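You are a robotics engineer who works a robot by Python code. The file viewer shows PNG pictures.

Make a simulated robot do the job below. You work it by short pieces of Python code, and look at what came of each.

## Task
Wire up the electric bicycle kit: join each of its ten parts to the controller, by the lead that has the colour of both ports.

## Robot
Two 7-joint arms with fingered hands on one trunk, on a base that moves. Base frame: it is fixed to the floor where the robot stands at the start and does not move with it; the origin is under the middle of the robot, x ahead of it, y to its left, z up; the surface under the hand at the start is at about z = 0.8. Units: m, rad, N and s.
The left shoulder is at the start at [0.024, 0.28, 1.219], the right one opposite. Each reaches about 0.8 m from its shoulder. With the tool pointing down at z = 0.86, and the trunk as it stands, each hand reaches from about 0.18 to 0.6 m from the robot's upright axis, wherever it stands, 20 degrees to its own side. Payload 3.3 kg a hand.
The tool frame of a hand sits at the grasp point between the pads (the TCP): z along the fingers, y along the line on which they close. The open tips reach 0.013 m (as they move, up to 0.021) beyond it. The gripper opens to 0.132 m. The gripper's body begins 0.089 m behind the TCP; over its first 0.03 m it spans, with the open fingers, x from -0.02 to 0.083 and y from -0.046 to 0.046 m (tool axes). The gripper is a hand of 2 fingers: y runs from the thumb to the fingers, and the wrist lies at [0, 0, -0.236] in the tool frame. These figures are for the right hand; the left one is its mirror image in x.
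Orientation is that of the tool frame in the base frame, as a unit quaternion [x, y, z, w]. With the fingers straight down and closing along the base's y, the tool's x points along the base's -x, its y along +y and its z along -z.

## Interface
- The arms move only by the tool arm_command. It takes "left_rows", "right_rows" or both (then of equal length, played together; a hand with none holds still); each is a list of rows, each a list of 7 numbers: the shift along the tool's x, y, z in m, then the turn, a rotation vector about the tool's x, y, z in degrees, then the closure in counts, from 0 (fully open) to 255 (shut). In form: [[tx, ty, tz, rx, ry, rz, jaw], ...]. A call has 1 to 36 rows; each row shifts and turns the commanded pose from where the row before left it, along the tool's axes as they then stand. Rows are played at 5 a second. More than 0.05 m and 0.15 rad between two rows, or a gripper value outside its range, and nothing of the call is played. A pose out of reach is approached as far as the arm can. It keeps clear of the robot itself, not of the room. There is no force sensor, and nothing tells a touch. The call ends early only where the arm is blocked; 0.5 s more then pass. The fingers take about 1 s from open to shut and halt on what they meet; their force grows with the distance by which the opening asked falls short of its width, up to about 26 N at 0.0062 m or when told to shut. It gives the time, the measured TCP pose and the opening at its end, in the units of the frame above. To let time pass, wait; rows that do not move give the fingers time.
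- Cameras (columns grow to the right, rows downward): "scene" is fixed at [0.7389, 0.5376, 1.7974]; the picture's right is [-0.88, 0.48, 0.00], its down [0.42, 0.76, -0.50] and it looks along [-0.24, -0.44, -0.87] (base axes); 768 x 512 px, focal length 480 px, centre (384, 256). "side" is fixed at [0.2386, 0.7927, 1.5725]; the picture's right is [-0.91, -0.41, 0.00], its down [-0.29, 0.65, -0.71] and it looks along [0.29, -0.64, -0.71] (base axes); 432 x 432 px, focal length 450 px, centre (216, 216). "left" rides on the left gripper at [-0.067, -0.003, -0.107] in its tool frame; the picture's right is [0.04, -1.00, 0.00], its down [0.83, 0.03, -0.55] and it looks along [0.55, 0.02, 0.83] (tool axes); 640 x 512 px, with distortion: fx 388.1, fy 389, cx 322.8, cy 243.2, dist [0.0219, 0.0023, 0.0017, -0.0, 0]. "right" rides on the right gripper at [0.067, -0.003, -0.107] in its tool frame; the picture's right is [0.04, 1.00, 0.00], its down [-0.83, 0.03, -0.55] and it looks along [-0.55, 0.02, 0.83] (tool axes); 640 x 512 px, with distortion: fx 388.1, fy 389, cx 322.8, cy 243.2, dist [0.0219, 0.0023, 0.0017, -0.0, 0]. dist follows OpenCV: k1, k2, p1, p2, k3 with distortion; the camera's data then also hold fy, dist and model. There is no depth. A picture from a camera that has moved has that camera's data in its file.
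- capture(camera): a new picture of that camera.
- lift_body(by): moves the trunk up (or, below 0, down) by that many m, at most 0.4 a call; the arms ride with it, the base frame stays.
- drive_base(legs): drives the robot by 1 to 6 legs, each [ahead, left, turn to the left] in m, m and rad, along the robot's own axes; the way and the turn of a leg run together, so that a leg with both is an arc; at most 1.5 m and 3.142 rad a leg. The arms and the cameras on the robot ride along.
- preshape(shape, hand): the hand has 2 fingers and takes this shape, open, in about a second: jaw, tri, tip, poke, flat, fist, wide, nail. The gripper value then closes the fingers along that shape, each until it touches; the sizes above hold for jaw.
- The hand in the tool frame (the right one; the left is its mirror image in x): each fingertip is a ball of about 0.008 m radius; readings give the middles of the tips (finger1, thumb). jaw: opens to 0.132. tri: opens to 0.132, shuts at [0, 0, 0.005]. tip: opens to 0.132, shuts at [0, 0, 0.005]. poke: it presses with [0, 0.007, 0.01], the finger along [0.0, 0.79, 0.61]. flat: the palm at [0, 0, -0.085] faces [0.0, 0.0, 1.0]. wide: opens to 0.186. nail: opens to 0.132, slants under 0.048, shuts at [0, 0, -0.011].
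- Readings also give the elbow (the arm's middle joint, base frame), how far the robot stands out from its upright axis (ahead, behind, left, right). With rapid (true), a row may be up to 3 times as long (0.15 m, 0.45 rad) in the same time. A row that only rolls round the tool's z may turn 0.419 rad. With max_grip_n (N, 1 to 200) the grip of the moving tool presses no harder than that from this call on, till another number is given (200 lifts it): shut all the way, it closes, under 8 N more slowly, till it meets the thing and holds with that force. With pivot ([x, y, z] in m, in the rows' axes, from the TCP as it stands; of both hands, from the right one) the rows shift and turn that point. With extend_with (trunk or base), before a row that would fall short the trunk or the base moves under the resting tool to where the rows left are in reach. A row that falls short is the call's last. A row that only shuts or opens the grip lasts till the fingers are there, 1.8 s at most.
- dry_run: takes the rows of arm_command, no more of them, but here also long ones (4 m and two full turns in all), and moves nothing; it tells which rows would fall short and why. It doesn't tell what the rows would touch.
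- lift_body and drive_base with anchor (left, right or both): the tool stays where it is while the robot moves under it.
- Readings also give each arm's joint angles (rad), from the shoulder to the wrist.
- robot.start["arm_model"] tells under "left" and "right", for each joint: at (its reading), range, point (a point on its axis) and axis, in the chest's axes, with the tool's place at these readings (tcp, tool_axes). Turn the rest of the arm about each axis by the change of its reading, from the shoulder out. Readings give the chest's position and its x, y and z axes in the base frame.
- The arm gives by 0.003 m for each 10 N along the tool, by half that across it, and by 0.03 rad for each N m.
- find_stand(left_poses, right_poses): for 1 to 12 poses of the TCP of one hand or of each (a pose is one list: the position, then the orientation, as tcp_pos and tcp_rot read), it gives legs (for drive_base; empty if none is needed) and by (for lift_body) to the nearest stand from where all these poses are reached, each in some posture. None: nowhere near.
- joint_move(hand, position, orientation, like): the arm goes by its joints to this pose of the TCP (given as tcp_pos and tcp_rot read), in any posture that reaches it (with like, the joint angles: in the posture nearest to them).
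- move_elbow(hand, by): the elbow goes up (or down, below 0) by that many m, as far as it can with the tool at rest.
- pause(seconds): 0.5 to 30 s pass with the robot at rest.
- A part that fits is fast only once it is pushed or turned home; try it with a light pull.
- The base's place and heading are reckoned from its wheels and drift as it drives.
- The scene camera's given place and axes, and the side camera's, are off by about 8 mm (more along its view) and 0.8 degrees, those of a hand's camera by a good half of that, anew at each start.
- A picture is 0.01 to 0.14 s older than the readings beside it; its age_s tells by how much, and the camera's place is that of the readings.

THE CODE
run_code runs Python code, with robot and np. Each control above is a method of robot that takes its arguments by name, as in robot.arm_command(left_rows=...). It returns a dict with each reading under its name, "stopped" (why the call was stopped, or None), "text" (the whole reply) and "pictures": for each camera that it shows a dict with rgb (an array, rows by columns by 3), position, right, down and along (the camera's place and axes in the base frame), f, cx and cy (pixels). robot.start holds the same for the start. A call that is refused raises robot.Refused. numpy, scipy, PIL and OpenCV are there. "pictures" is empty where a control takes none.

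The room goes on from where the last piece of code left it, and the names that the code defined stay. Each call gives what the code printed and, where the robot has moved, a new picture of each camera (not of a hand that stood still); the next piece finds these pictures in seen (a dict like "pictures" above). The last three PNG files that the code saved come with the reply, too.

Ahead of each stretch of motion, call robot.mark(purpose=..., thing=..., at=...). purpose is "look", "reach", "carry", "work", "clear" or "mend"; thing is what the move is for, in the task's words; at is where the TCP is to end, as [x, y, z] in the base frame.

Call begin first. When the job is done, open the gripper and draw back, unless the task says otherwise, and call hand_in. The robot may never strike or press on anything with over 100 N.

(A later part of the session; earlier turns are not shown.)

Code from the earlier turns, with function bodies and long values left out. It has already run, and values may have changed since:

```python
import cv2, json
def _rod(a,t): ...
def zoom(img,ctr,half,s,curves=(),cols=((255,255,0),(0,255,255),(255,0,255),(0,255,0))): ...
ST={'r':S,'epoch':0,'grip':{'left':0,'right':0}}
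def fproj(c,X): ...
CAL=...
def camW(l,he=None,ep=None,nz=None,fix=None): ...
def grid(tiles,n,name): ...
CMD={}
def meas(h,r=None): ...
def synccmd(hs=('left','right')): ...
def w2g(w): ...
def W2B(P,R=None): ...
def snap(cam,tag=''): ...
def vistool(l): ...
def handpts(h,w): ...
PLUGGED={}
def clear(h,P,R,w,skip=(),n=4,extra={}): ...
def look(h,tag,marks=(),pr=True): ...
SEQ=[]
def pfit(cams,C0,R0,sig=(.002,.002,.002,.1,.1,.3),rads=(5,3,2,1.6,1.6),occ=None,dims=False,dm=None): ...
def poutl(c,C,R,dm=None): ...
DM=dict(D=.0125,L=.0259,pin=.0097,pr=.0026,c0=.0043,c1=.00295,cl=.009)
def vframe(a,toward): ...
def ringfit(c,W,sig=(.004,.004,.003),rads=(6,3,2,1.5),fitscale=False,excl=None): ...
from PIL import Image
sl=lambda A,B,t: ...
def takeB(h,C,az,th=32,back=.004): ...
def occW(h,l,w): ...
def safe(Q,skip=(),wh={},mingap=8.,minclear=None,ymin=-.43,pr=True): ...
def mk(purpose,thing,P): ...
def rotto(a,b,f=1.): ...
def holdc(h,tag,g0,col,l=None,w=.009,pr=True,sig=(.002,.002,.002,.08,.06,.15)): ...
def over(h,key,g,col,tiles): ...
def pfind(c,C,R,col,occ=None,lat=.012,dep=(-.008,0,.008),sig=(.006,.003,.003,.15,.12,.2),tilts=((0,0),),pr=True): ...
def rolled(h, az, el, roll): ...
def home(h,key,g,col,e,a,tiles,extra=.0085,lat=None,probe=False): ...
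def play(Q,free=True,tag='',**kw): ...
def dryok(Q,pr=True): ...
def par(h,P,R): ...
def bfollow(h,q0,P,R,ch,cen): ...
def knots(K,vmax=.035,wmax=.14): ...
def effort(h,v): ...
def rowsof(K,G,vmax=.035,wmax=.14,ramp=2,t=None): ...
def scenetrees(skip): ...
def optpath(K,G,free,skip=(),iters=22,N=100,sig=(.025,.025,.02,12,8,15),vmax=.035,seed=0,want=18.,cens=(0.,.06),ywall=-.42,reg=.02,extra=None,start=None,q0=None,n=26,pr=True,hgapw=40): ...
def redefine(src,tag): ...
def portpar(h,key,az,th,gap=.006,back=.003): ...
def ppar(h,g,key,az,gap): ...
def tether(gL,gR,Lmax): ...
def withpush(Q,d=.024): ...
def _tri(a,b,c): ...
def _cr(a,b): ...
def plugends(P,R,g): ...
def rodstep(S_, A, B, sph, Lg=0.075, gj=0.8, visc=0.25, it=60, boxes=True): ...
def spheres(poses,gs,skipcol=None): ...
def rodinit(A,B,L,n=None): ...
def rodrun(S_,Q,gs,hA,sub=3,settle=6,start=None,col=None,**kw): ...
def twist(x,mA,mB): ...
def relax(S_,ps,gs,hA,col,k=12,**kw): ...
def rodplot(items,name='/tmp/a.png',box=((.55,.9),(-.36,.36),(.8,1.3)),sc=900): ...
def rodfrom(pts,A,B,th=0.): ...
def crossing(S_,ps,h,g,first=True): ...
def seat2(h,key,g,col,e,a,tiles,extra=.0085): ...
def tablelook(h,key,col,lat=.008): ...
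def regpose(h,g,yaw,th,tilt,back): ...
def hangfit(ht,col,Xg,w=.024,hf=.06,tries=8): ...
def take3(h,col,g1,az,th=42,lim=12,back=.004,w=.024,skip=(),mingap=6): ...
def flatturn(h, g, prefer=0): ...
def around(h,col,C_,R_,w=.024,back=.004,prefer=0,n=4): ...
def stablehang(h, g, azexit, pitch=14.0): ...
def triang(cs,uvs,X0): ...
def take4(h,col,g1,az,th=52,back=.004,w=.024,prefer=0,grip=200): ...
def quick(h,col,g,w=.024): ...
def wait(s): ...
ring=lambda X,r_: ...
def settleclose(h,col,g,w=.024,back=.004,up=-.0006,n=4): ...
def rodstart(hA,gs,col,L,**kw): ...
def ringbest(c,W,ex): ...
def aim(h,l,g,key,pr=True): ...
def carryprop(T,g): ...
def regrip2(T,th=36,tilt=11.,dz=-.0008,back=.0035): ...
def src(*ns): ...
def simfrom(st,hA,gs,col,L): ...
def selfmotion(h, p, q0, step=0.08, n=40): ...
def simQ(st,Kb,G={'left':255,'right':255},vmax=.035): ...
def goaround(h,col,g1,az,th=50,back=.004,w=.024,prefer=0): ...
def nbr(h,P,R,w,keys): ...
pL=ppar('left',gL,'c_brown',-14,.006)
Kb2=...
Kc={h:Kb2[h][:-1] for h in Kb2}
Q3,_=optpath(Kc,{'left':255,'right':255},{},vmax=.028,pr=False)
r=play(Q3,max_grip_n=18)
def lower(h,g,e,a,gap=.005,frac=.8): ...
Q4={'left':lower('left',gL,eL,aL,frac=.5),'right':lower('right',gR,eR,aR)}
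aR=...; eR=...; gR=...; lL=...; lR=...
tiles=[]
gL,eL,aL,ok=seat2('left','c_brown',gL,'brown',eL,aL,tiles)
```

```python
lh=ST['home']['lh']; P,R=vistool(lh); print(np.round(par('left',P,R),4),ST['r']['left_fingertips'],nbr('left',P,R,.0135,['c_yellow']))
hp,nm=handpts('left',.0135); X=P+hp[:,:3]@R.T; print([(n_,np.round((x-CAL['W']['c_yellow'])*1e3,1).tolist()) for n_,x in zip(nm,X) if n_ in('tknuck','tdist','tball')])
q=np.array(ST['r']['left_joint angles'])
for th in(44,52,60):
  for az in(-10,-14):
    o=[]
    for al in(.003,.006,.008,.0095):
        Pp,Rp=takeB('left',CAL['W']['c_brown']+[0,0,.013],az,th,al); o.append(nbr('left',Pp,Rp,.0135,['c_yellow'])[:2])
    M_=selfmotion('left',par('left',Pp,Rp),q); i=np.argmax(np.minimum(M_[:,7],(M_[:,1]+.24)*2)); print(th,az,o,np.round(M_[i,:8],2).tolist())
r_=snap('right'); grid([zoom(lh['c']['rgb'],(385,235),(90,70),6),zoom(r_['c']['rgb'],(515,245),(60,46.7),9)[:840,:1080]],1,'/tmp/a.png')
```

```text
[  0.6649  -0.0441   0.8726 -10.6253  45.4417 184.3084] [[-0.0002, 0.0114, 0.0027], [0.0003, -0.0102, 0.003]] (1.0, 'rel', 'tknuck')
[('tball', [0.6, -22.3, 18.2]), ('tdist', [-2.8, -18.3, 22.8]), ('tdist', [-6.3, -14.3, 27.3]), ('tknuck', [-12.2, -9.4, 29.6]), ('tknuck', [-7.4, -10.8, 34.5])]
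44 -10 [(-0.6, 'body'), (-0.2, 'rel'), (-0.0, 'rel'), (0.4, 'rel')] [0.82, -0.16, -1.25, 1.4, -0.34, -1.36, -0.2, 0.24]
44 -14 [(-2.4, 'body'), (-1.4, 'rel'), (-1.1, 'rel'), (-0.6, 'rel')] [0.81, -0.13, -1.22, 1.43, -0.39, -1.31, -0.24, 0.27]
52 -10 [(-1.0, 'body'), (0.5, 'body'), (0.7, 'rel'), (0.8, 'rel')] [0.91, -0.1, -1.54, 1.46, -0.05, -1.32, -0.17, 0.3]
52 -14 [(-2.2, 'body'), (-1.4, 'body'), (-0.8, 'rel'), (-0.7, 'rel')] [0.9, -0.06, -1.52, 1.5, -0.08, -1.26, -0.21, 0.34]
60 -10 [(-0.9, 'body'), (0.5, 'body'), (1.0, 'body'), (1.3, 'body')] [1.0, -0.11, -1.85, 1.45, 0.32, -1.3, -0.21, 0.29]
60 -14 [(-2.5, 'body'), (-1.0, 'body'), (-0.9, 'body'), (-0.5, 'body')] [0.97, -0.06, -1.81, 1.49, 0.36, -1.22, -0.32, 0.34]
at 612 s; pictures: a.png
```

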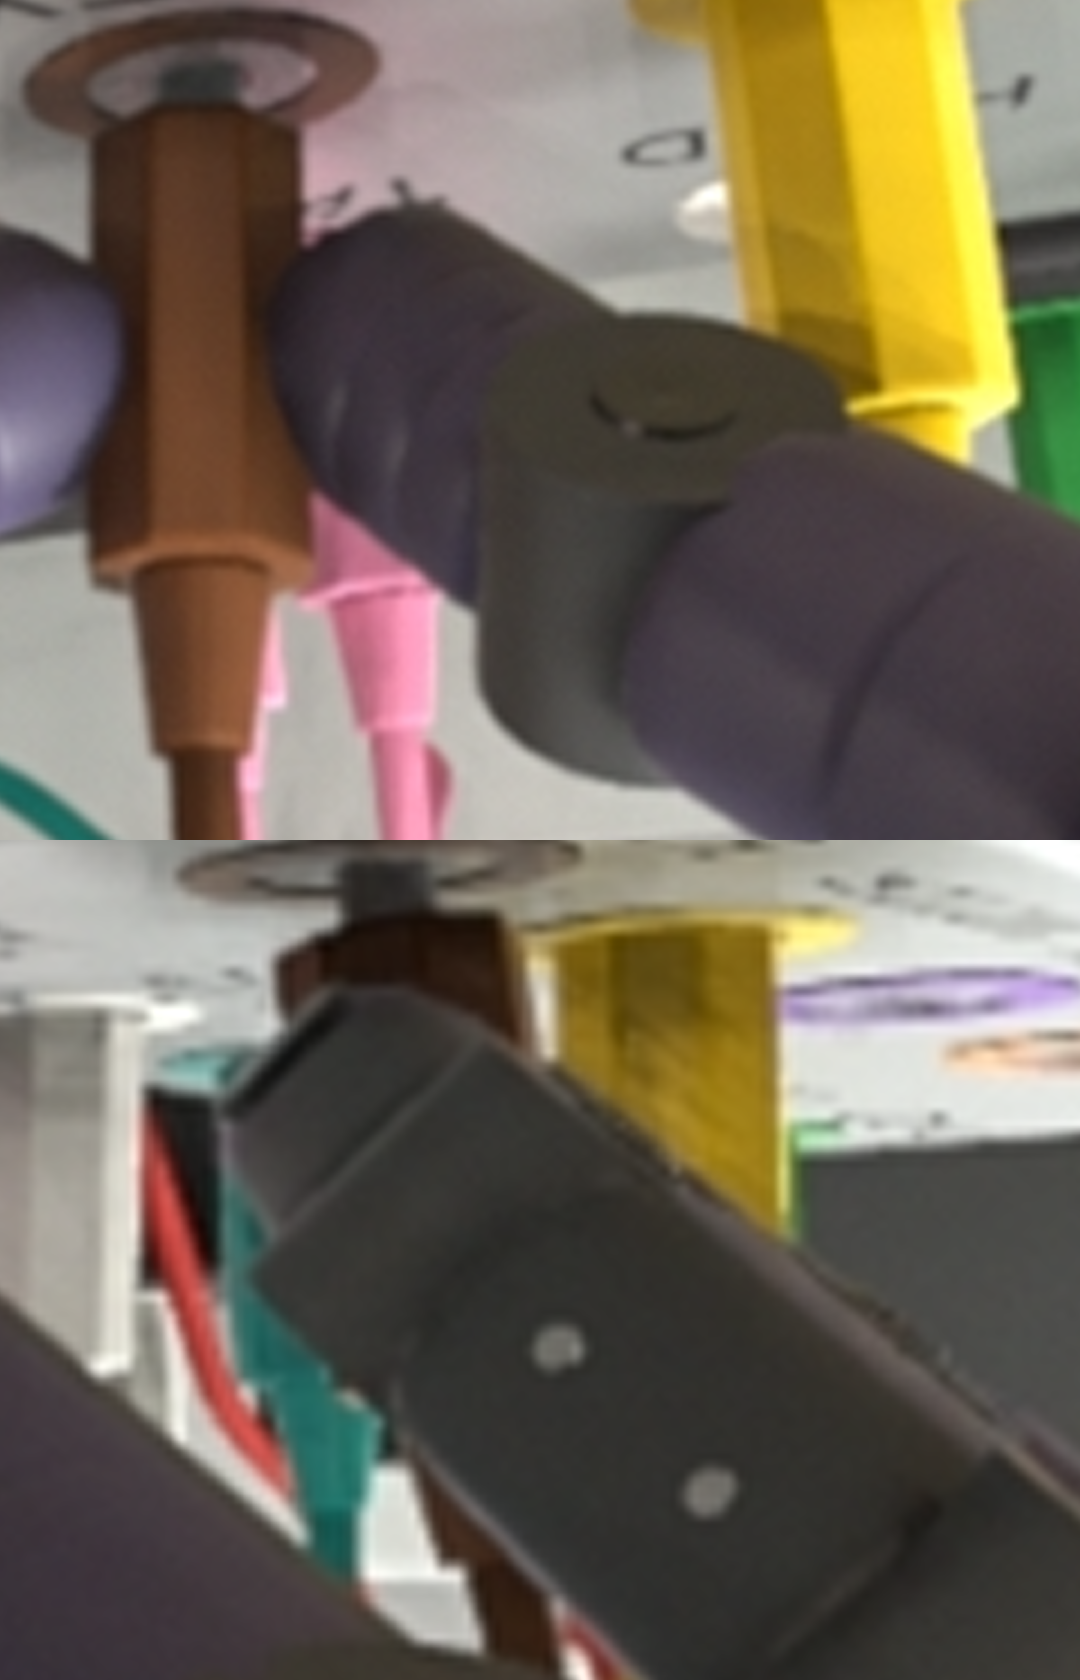

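```python
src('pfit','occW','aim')
lr=look('right','x'); ll=look('left','x')
```

```text
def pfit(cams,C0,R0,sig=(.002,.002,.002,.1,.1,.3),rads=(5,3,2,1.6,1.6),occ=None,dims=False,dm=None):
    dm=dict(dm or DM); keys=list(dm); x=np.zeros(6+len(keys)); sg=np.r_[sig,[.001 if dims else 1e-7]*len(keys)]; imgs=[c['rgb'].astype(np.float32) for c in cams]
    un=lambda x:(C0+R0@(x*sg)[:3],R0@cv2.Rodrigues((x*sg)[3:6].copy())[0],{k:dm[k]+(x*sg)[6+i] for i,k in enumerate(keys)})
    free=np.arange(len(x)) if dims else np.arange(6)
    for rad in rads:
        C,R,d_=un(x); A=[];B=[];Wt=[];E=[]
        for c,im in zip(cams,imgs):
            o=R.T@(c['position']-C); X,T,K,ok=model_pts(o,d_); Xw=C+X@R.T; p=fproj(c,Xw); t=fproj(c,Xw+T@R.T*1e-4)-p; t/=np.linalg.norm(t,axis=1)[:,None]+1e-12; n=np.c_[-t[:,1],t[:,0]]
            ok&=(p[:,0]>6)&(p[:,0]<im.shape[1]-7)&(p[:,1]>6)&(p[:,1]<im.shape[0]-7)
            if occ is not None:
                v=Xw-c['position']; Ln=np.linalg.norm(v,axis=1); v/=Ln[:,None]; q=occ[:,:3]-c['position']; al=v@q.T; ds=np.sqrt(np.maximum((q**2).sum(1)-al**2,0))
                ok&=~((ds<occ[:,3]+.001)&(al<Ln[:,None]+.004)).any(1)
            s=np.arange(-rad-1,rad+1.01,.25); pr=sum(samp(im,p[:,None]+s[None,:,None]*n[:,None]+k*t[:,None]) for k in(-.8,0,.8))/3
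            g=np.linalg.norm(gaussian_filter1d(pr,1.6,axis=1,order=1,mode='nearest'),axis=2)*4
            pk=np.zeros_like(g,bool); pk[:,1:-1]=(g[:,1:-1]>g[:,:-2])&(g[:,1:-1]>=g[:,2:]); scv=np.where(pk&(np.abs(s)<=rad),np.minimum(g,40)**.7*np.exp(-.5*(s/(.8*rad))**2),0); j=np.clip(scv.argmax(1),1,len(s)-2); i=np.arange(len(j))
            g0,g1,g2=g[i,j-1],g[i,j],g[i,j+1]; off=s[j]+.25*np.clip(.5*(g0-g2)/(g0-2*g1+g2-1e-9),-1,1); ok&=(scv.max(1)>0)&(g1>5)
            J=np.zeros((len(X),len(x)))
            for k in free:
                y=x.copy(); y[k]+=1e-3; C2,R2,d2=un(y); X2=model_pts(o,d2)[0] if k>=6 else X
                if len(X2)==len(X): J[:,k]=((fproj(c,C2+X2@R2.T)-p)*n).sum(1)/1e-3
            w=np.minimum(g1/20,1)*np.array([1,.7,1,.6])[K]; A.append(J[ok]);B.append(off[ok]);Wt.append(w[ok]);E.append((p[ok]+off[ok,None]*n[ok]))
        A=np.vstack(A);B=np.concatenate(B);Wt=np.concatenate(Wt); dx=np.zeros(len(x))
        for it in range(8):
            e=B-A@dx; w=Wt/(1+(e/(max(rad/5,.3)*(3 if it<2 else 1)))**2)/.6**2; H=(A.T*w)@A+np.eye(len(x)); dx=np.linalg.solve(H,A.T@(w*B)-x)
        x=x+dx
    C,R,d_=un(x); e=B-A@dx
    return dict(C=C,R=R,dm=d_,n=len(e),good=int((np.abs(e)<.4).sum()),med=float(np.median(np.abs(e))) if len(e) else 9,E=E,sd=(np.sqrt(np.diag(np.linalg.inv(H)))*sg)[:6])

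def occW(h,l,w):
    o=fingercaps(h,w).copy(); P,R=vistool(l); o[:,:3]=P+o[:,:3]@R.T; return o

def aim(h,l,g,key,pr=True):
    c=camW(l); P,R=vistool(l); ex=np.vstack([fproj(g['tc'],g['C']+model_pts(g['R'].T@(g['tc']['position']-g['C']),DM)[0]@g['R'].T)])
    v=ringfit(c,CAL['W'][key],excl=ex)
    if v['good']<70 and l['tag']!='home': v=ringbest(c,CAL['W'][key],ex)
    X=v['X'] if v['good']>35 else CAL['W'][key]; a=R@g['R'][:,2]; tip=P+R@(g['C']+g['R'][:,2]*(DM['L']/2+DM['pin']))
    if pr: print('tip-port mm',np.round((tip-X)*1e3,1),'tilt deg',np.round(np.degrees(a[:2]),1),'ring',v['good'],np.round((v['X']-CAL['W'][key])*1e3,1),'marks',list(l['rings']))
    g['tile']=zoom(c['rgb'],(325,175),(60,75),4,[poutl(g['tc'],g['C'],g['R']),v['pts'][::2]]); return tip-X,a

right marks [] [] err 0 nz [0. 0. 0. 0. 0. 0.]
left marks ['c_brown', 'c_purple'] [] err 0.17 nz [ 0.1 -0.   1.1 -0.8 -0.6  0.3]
at 612 s; pictures: none, as the robot has not moved
```

```python
W=CAL['W']['c_brown']; cl=camW(ll); cr=camW(lr); oc=occW('left',ll,.0135); t=[]
ky=pfind(cr,CAL['W']['c_yellow']+[0,0,.013],vframe([0,0,-1.],W-cr['position']),'yellow',occ=oc,lat=.004,dep=(0,),sig=(.001,.003,.003,.001,.001,.2))
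cr2=dict(cr); cr2['position']=cr['position']+(CAL['W']['c_yellow']+[0,0,.013]-ky['C']); print(np.round((ky['C']-CAL['W']['c_yellow'])*1e3,1))
P,R=vistool(ll); best=[]
for tx in(0,4,8,12):
    Rk=_rod(np.array([0,1.,0]),np.radians(-tx))@R@gL['R']; C=W+[0,0,.0035]-Rk[:,2]*.013-Rk[:,2]*0
    k=pfit([cl,cr2],C,Rk,(.001,.001,.001,.08,.08,.1),rads=(4,2.5,1.6),occ=oc); best.append(k); print(tx,np.round((k['C']-W)*1e3,1),np.round(np.degrees(k['R'][:2,2]),1),k['good'],k['n'],'pin at face',np.round((k['C']+k['R'][:,2]*(k['C'][2]-W[2])/-k['R'][2,2]-W)*1e3,1))
k=max(best,key=lambda k:k['good']); grid([zoom(c['rgb'],fproj(c,k['C']),(40*s,60*s),8/s,[poutl(c,k['C'],k['R'])]) for c,s in((cl,1.25),(cr2,1))],2,'/tmp/a.png')
```

```text
yellow C [ 0.6716 -0.0101  0.8587] axis [ 0.21  0.98 -0.  ] 29/60 col 0.58
[ 0.9 -1.6  6.8]
0 [-0.6 -1.3 16.4] [-0.1  4.7] 69 138 pin at face [-0.6 -0.   0. ]
4 [-1.5 -1.1 16.9] [2.6 4.1] 61 130 pin at face [-0.7  0.1  0. ]
8 [-2.2 -0.9 17.2] [9.5 2. ] 68 134 pin at face [ 0.7 -0.3  0. ]
12 [-2.2 -0.9 17.2] [9.7 2.1] 69 136 pin at face [ 0.8 -0.2  0. ]
at 612 s; pictures: a.png
```

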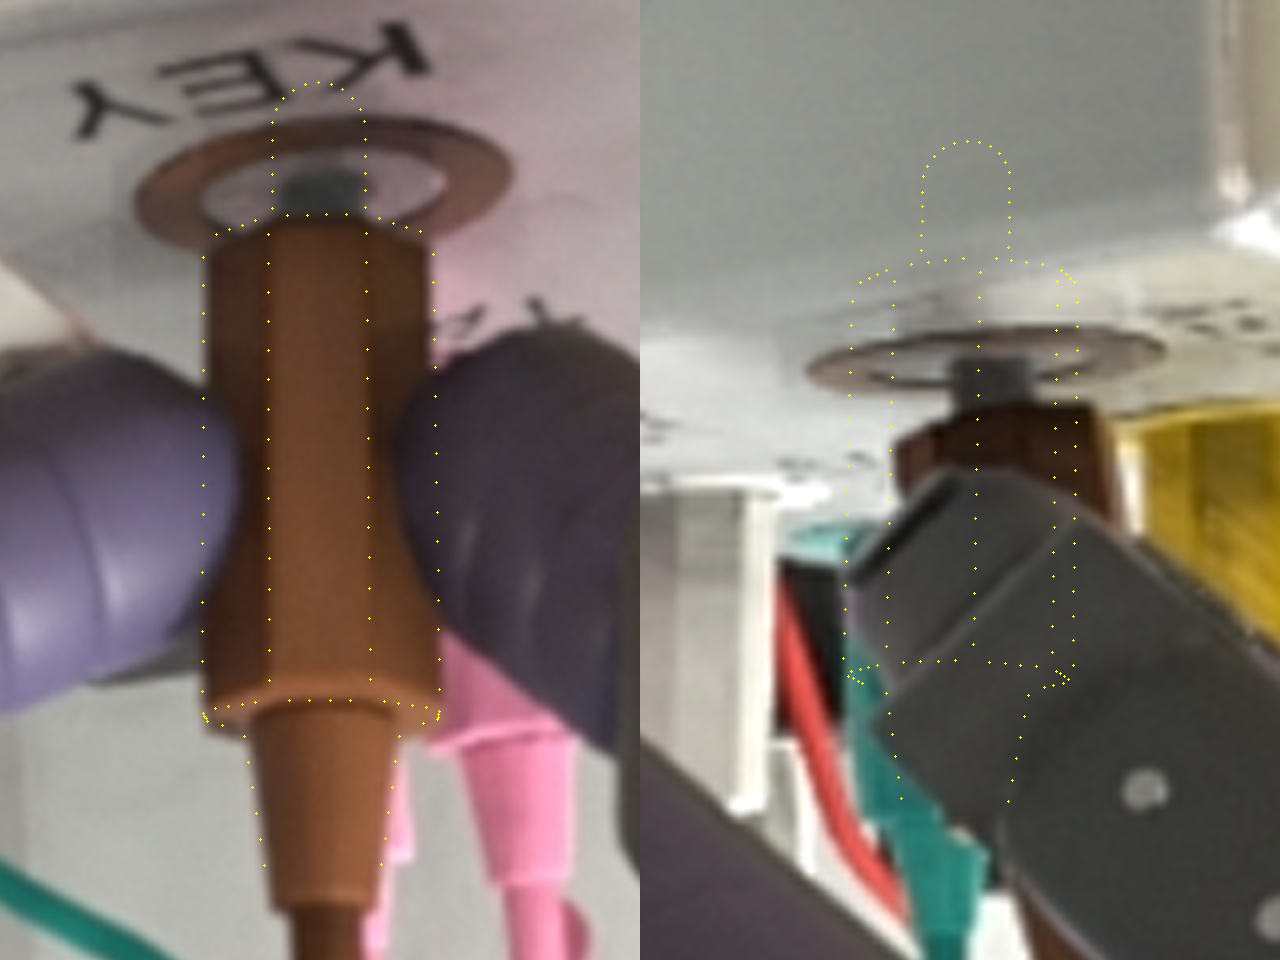

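```python
Pv,Rv=vistool(ll); Pm,Rm=meas('left'); print('vis-meas',np.round((Pv-Pm)*1e3,1),'ball line',np.round((Pv+Rv@[0,.0006,.003]-W)*1e3,1))
for th,az in((50,-5),(53,-4),(53,-1),(56,-2),(56,2)):
    Pp,Rp=takeB('left',W+[0,0,.013],az,th,.0025); Pb,Rb=W2B(Pp,Rp); P0_,R0_=CMD['left']
    Qx={'left':[(P0_+(Pb+[0,0,.004]-P0_)*u,sl(R0_,Rb,u),255.) for u in(.33,.66,1)]+[(Pb-[0,0,.009],Rb,255.)]}
    print(th,az,[nbr('left',Pp,Rp,w,['c_yellow']) for w in(.0135,.018)],clear('left',Pp,Rp,.0135,skip=('c_yellow',),n=2),dryok(Qx))
```

```text
vis-meas [ 1.   0.6 -0.2] ball line [-3.9 -0.5 18.5]
50 -5 [(0.6, 'body', 'tknuck'), (-0.6, 'body', 'tknuck')] [(6.5, 'ctrl', 'fnail'), (29.4, 'c_pink', 'tnail')] True
53 -4 [(1.1, 'body', 'tknuck'), (-0.1, 'body', 'tknuck')] [(6.7, 'ctrl', 'fnail'), (29.6, 'c_pink', 'tnail')] True
53 -1 [(2.4, 'body', 'tknuck'), (1.3, 'body', 'tknuck')] [(6.7, 'ctrl', 'fnail'), (30.5, 'c_pink', 'tnail')] True
56 -2 [(2.3, 'body', 'tknuck'), (1.1, 'body', 'tknuck')] [(7.0, 'ctrl', 'fnail'), (30.1, 'c_pink', 'tnail')] True
left hand would fall short: row 3, 4 (row 3: the arm would meet the robot's body; short by 0.002 m and 0.052 rad; the last pose is in reach with the trunk moved by -0.05 m; with extend_with the robot looks for a place from which the rows are in reach)
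56 2 [(4.1, 'body', 'tknuck'), (3.1, 'body', 'tknuck')] [(7.0, 'ctrl', 'fnail'), (30.1, 'c_pink', 'fnail')] False
at 612 s; pictures: scene, side
```

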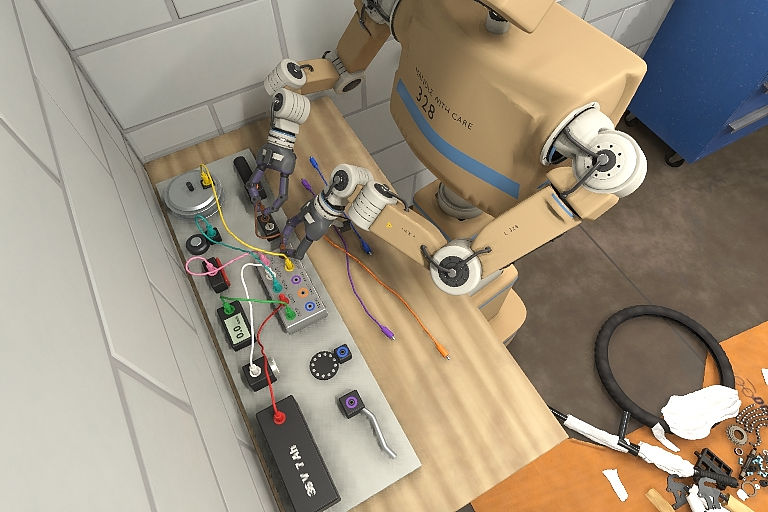

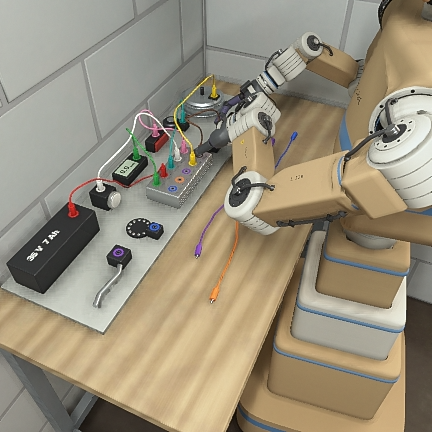

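```python
Rt=rolled('left',-2.5,36.5,182); Pt=W+[0,0,.0178]-Rt@[0,-.0002,.004]-[.0012,.0010,0]; Pt,Rt=W2B(Pt,Rt); P0_,R0_=CMD['left']
B0=P0_+R0_@[0,0,.004]+[0,0,.0095]; B1=Pt+Rt@[0,0,.004]
rows=[(B0-R0_@[0,0,.004],R0_,255.)]
for u,v in((.33,.15),(.66,.55),(1,1)):
    R_=sl(R0_,Rt,u); rows.append((B0+(B1-B0)*v-R_@[0,0,.004],R_,255.))
print(np.round((B1-B0)*1e3,1)); assert dryok({'left':rows})
mk('mend','brown lead',Pt); play({'left':rows},free=False,max_grip_n=10)
ll=look('left','x'); lr=snap('right'); Pv,Rv=vistool(ll); print(ST['r']['left_fingertips'],'ball line',np.round((Pv+Rv@np.mean(ST['r']['left_fingertips'],0)-W)*1e3,1))
grid([zoom(ll['c']['rgb'],(345,225),(60,70),6),zoom(lr['c']['rgb'],(510,245),(51.4,60),7)[:840,:719]],1,'/tmp/a.png') if False else Image.fromarray(np.hstack([zoom(ll['c']['rgb'],(345,225),(60,70),6),zoom(lr['c']['rgb'],(510,245),(45,52.5),8)])).save('/tmp/a.png')
```

```text
[ 2.5 -0.9  1.2]
left meas-cmd mm [-0.3 -0.8  2.2] mrad [ 0.7 -1.9 -1.7] w 0.013 q [0.95, -0.19, -1.64, 1.39, -0.05, -1.43, -0.03]
left marks [] [] err 0 nz [0. 0. 0. 0. 0. 0.]
[[0.0001, 0.0121, 0.003], [0.0004, -0.0124, 0.0038]] ball line [-1.8 -0.8 20. ]
at 613 s; pictures: scene, left, side, a.png
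```

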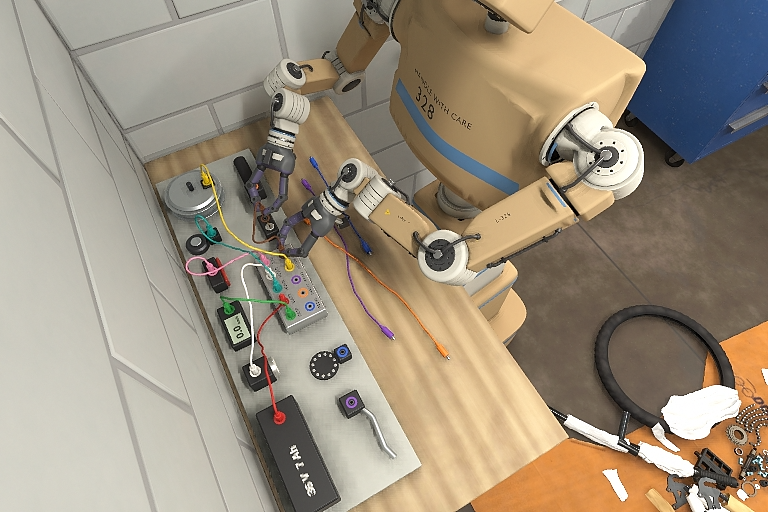

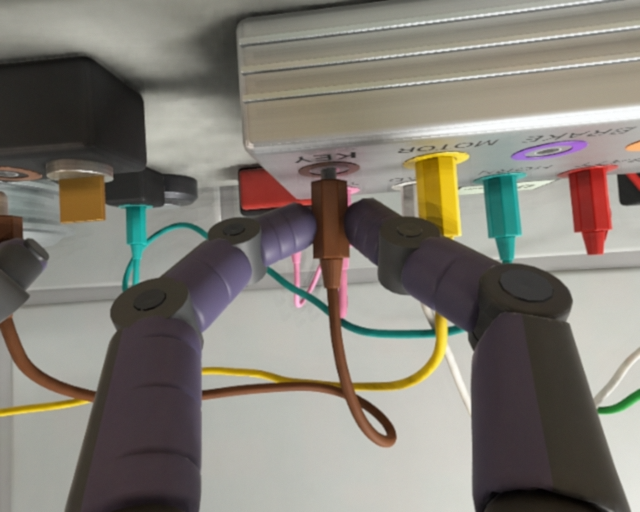

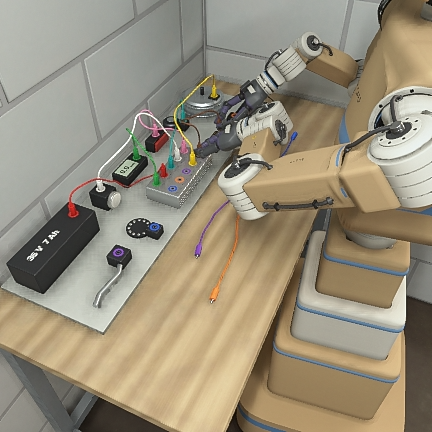

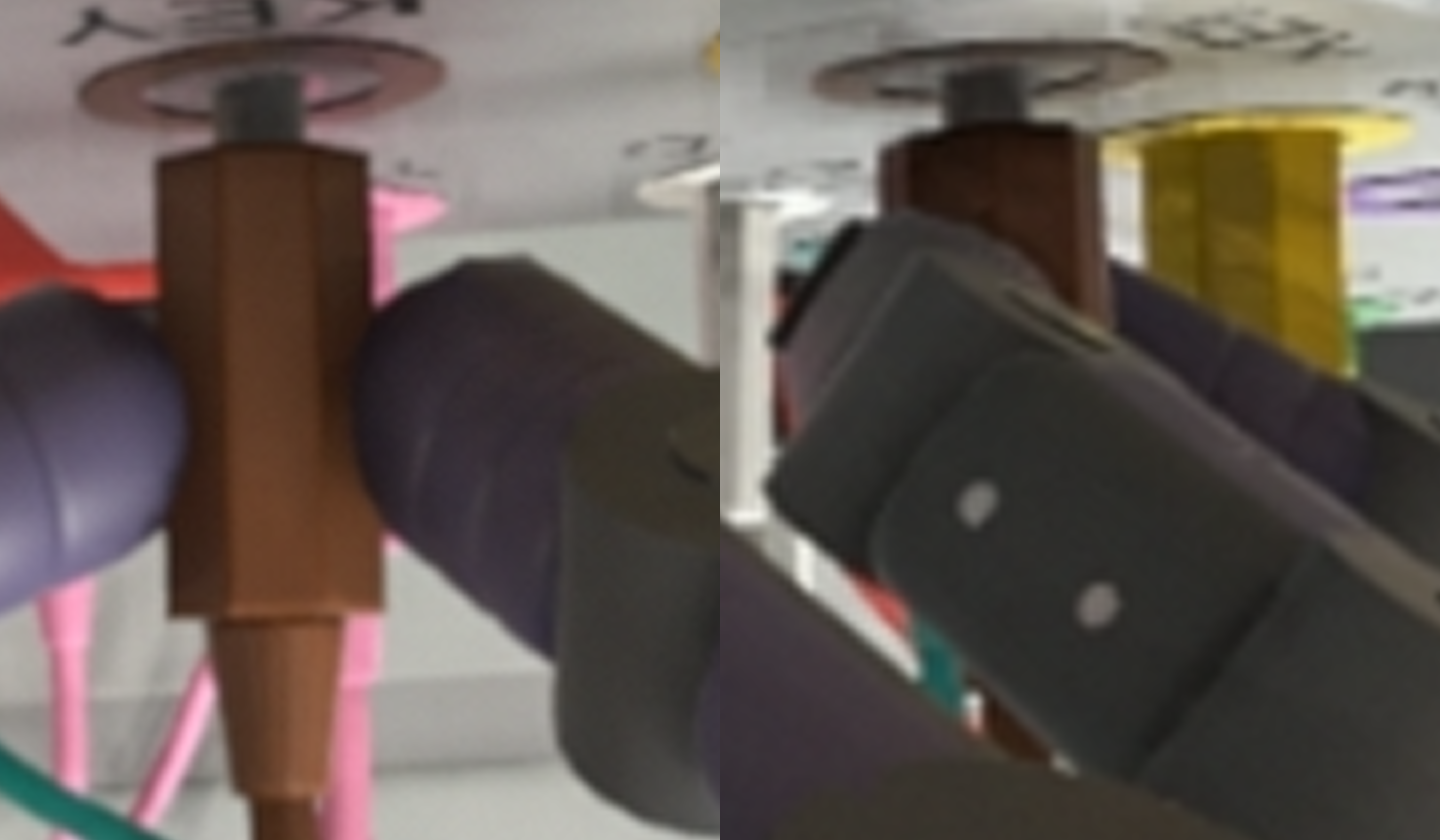

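```python
P,R=CMD['left']; off0=np.array([.0003,0,.0005]); z0=meas('left')[0][2]; mk('work','brown lead',P-[0,0,.004])
lat=np.array([.0026,.0003,0]); rows=[(P+lat*.6+[0,0,.0005],R,255.),(P+lat*.8-[0,0,.005],R,255.),(P+lat-[0,0,.0105],R,255.)]
assert dryok({'left':rows}); play({'left':rows},free=False,max_grip_n=200)
lh=look('left','home',pr=False); lr=snap('right'); print('went down %.1f'%((z0-meas('left')[0][2])*1e3))
ST['home']=dict(lh=lh,lag=meas('left')[0]-CMD['left'][0]-off0,off0=off0,gi=gL)
Image.fromarray(np.hstack([zoom(lh['c']['rgb'],(345,225),(60,70),6),zoom(lr['c']['rgb'],(510,245),(45,52.5),8)])).save('/tmp/a.png')
```

```text
left meas-cmd mm [-0.3  0.2  5.5] mrad [-1.2 -4.6  1.8] w 0.0137 q [0.95, -0.2, -1.66, 1.35, -0.04, -1.41, -0.02]
went down 7.2
at 614 s; pictures: scene, left, side, a.png
```

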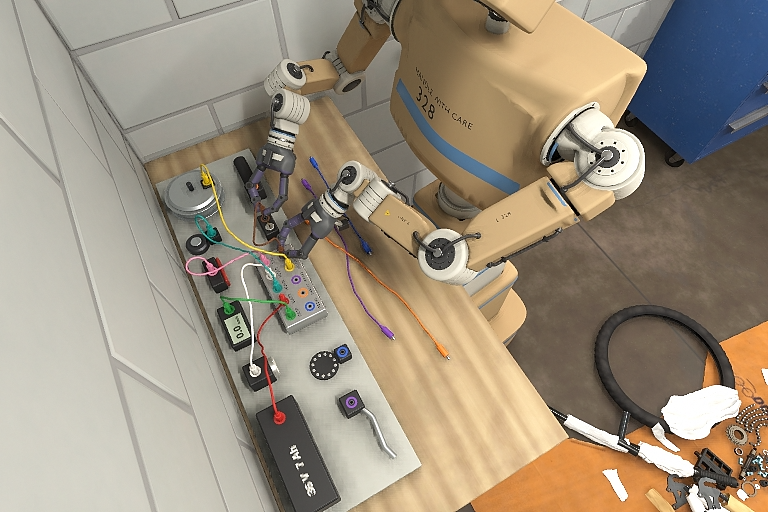

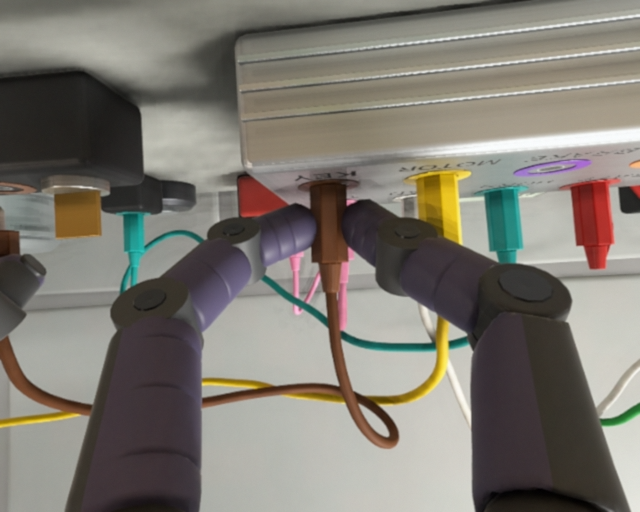

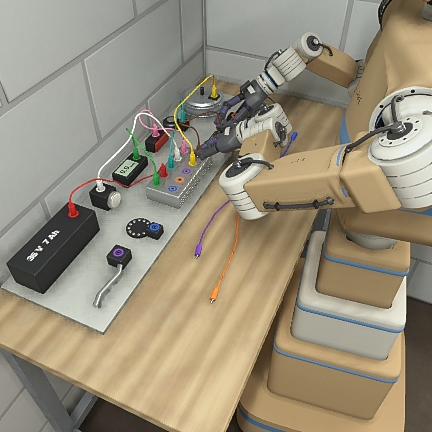

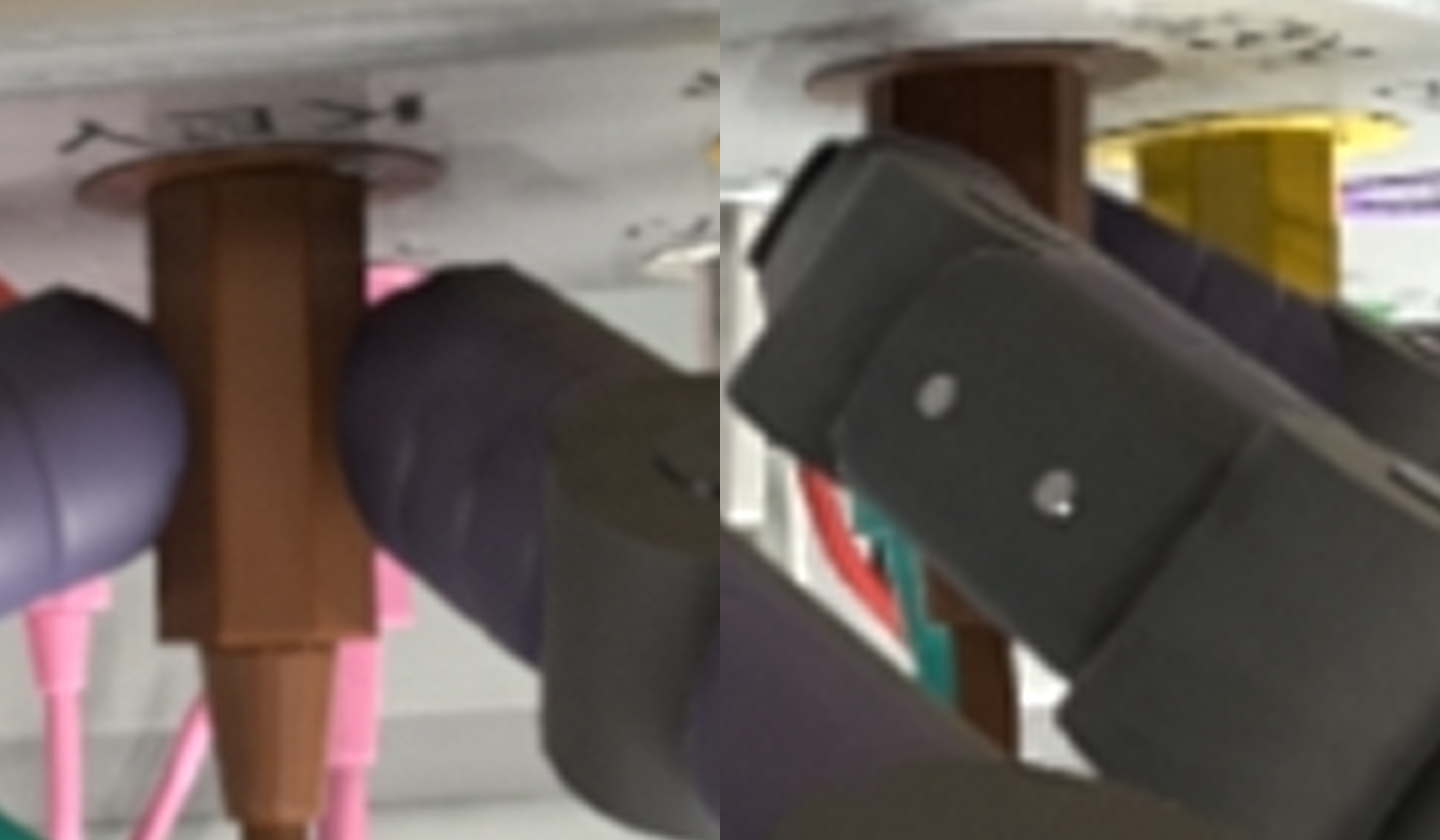

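```python
H=ST['home']; lag=H['lag']*[.5,.5,1]; P,R=CMD['left']
play({'left':[(P+lag*.6,R,255.),(P+lag+[-.001,0,.005],R,255.)]},free=False); print('pull',np.round((meas('left')[0]-CMD['left'][0]-off0)*1e3,1))
lp=snap('left'); lr2=snap('right')
Image.fromarray(np.hstack([zoom(lp['c']['rgb'],(345,225),(60,70),6),zoom(lr2['c']['rgb'],(510,245),(45,52.5),8)])).save('/tmp/a.png')
```

```text
left meas-cmd mm [ 1.1  0.9 -1.4] mrad [ 3.6  4.3 -2.6] w 0.0138 q [0.95, -0.19, -1.64, 1.38, -0.05, -1.42, -0.03]
pull [ 0.8  0.9 -1.9]
at 615 s; pictures: scene, side, a.png
```

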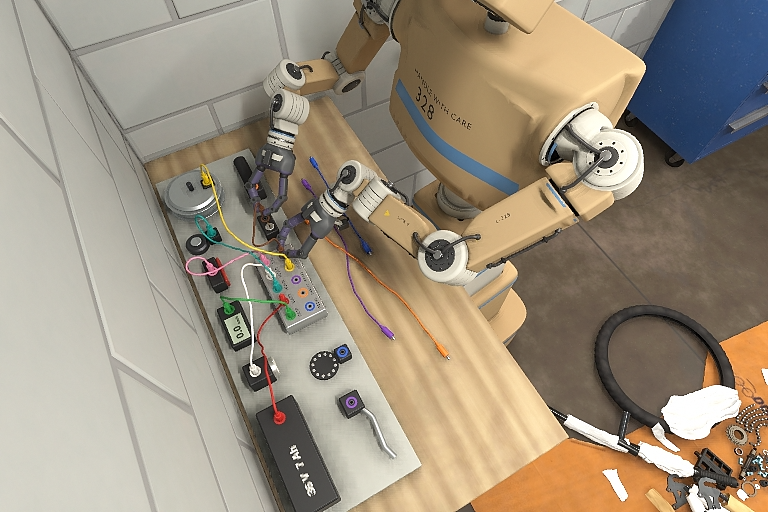

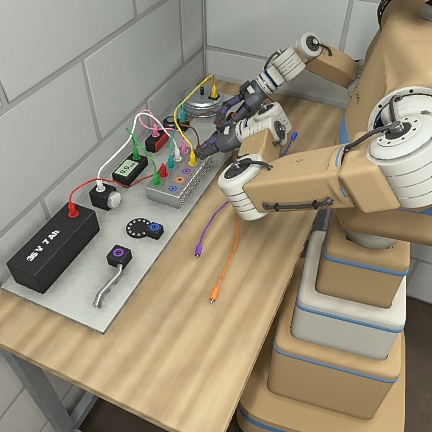

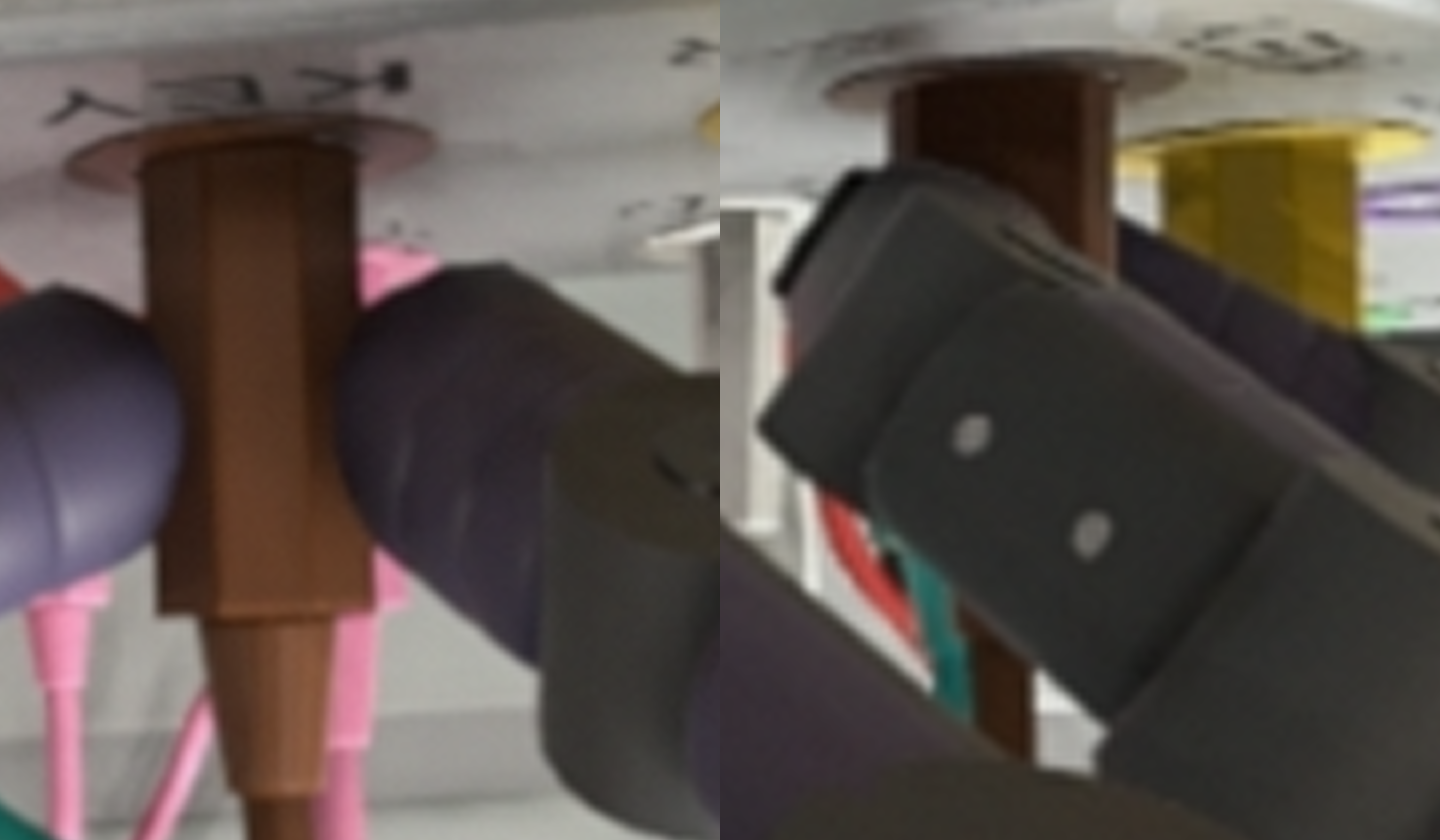

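```python
mk('clear','brown lead',CMD['left'][0]); P,R=CMD['left']; P=P-[0,0,.003]
play({'left':[(P,R,255.),(P+[0,-.0012,0],R,w2g(.018))]},free=False); PLUGGED['c_brown']=1; synccmd(('left',))
c=camW(lL); Wp=CAL['W']['p_brown']; v=ringfit(c,Wp); print(np.round((v['X']-Wp)*1e3,1),v['good'])
P,R=vistool(lR); off=Wp-ringfit(camW(lR),Wp)['X']; C=P+R@gR['C']+off; Rp=R@gR['R']; print(np.round(off*1e3,1))
Image.fromarray(zoom(c['rgb'],(55,215),(45,55),10,[poutl(c,C+v['X']-Wp,Rp),v['pts']])).save('/tmp/a.png')
```

```text
left meas-cmd mm [1.5 1.5 0. ] mrad [ 0.8 -0.2  2.7] w 0.0175 q [0.95, -0.19, -1.64, 1.36, -0.04, -1.41, -0.02]
[ 1.1  0.9 -0.8] 102
[-4.4 -4.2  2.2]
at 615 s; pictures: scene, left, side, a.png
```

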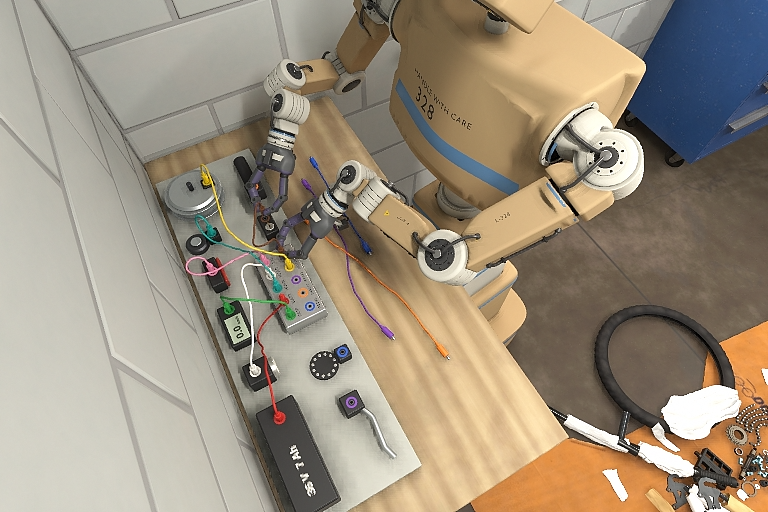

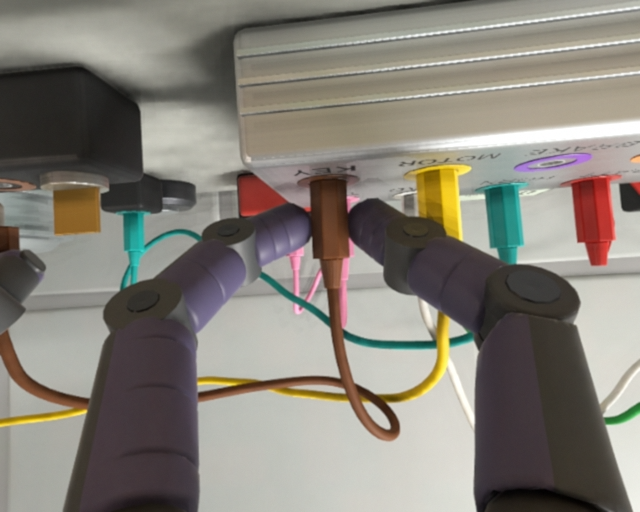

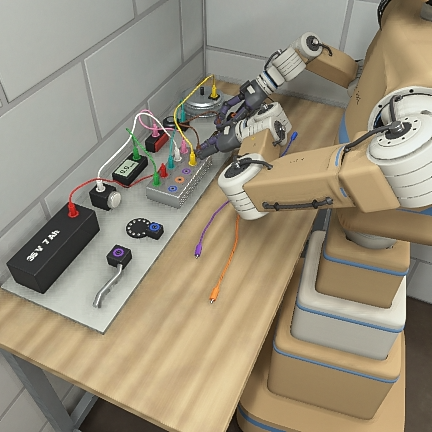

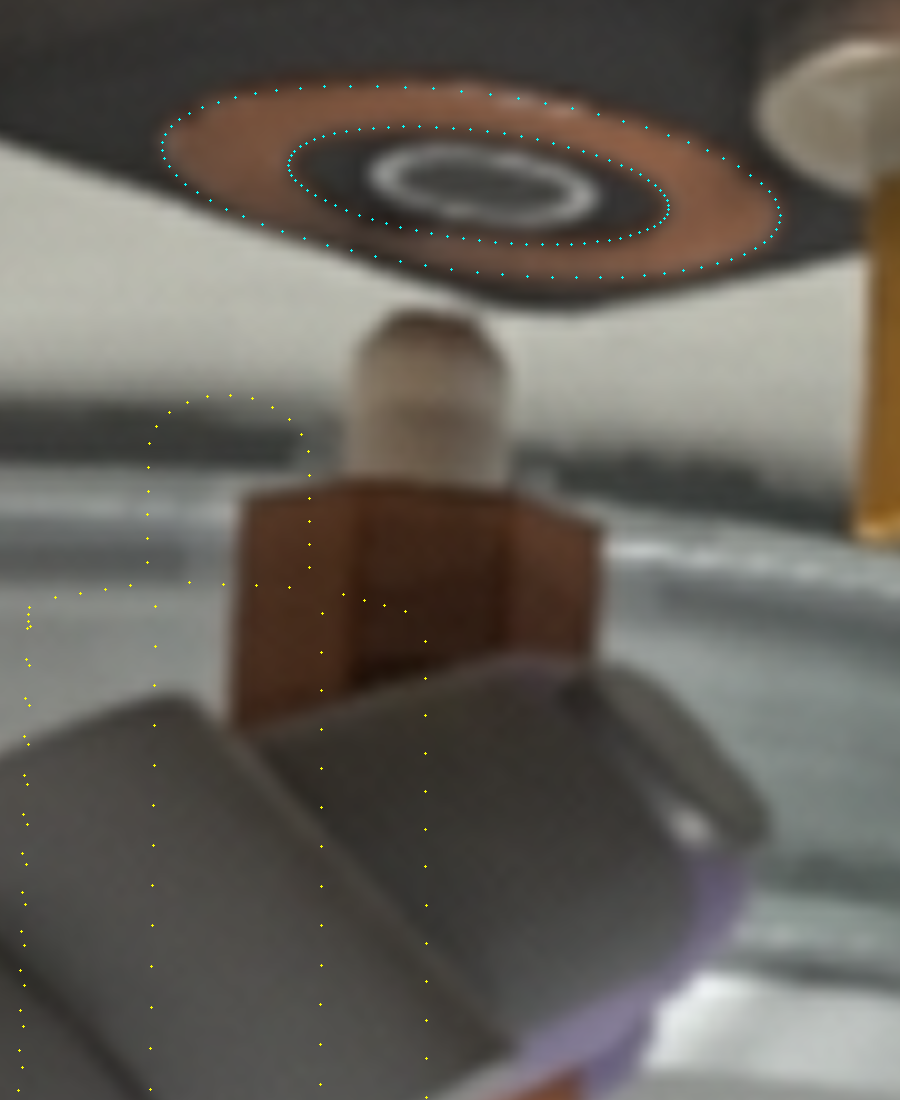

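```python
SEQ.clear(); tiles=[]
a0=np.array([-.01,-.01,-1.]); e0=np.array([-.0014,-.0008,.0052])
P,R=CMD['right']; off0=meas('right')[0]-P; mk('work','brown lead',P-e0-[0,0,.0097])
play({'right':[(P-[e0[0],e0[1],.0026],R,255.),(P-e0+[0,0,-.0036],R,255.)]},free=False); print('lag',np.round((meas('right')[0]-CMD['right'][0]-off0)*1e3,1))
l=look('right','entering',pr=False); gR=holdc('right','entering',gR,'brown',l=l); eR,aR=aim('right',l,gR,'p_brown'); q_=snap('left')
Image.fromarray(np.hstack([gR['tile'],zoom(q_['c']['rgb'],(30,225),(40,50),6)])).save('/tmp/a.png')
```

```text
right meas-cmd mm [ 0.1 -0.2  1. ] mrad [-1.9  1.2  3.2] w 0.0101 q [0.05, 0.47, 0.01, 2.11, -1.08, -0.74, -0.57]
lag [ 0.9 -0.9  2. ]
entering  up 0.3 side -0.2 along 4.0 theta 53.1 yaw -1.3 roll 1.9 (82/113) col 0.50 w 0.0101
tip-port mm [ 0.6  0.4 -2.5] tilt deg [-1.7 -1.1] ring 73 [-0.4 -0.6  2.4] marks []
at 616 s; pictures: scene, right, side, a.png
```

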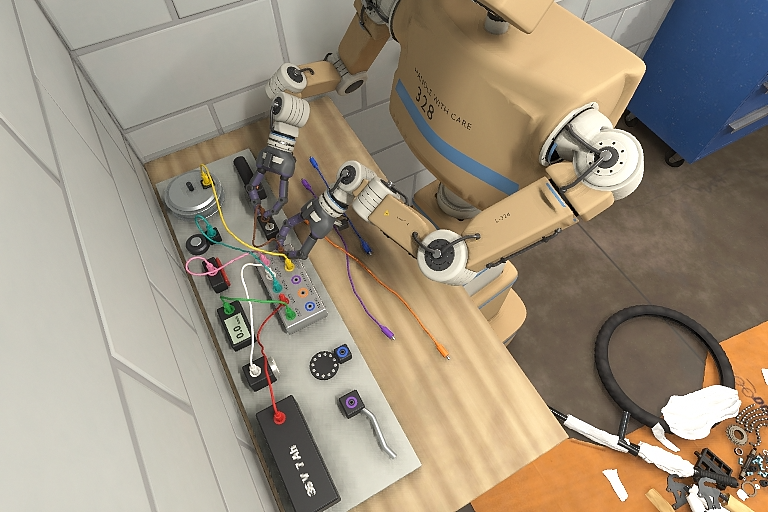

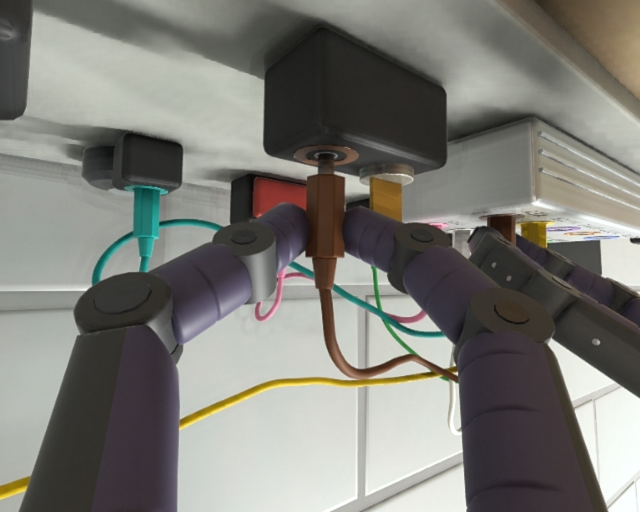

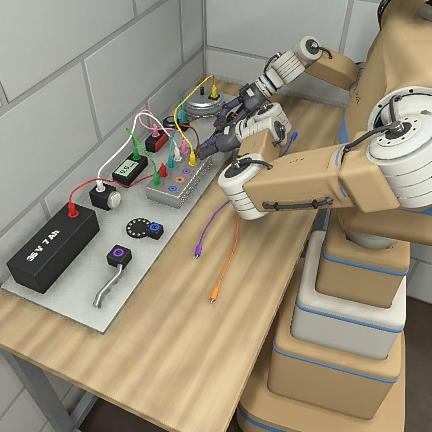

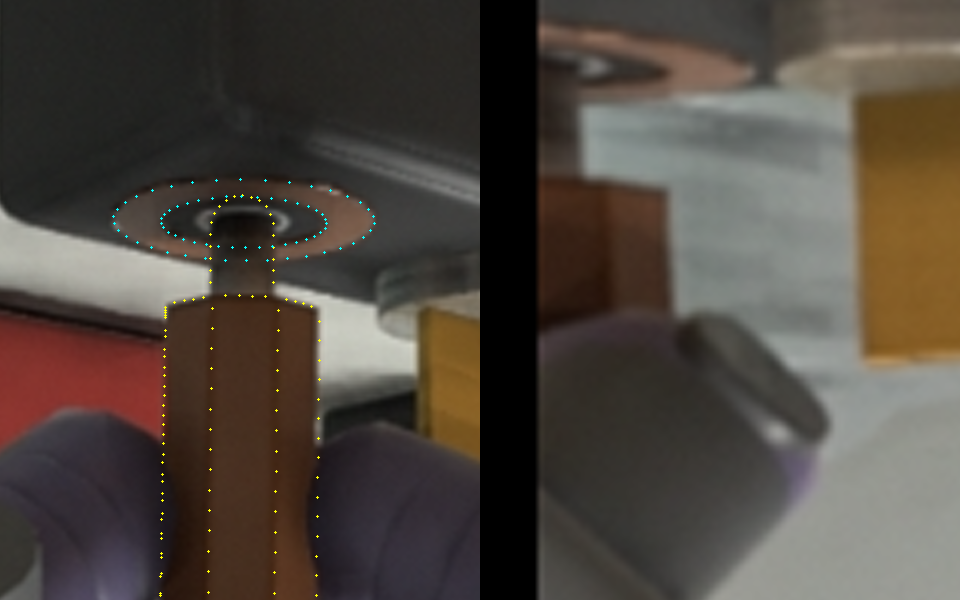

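```python
tiles=[]
gR,eR,aR,ok=home('right','p_brown',gR,'brown',eR,aR,tiles,lat=np.array([.0004,.0002,0])); print('OK',ok,ST['r']['right_elbow']); q_=snap('left')
grid([cv2.resize(t,(480,600)) for t in tiles]+[zoom(q_['c']['rgb'],(60,225),(60,75),4)],3,'/tmp/a.png')
```

```text
right meas-cmd mm [1.2 0.2 6.7] mrad [ 3.2 -5.6  1.7] w 0.0117 q [0.02, 0.44, 0.01, 2.08, -1.0, -0.73, -0.67]
home      up -1.0 side 0.6 along 2.1 theta 55.0 yaw -1.7 roll 2.4 (86/104) col 0.67 w 0.0117
tip-port mm [ 2.5  1.7 -8.1] tilt deg [-2.5 -2.4] ring 18 [-0.7 -0.6  1.1] marks []
lag [1.1 0.4 5.6] depth by arm -12.6
right meas-cmd mm [ 0.   0.2 -0.2] mrad [-2.5  5.8  1.5] w 0.0117 q [0.04, 0.46, 0.0, 2.09, -1.04, -0.74, -0.61]
pull [-0.   0.4 -1.2]
plug rose 0.58 mm against its ring [[-0.75, -5.5], [0.0, -3.75]] match 0.97 0.90
OK False [0.322, -0.3992, 0.9586]
at 618 s; pictures: scene, right, side, a.png
```

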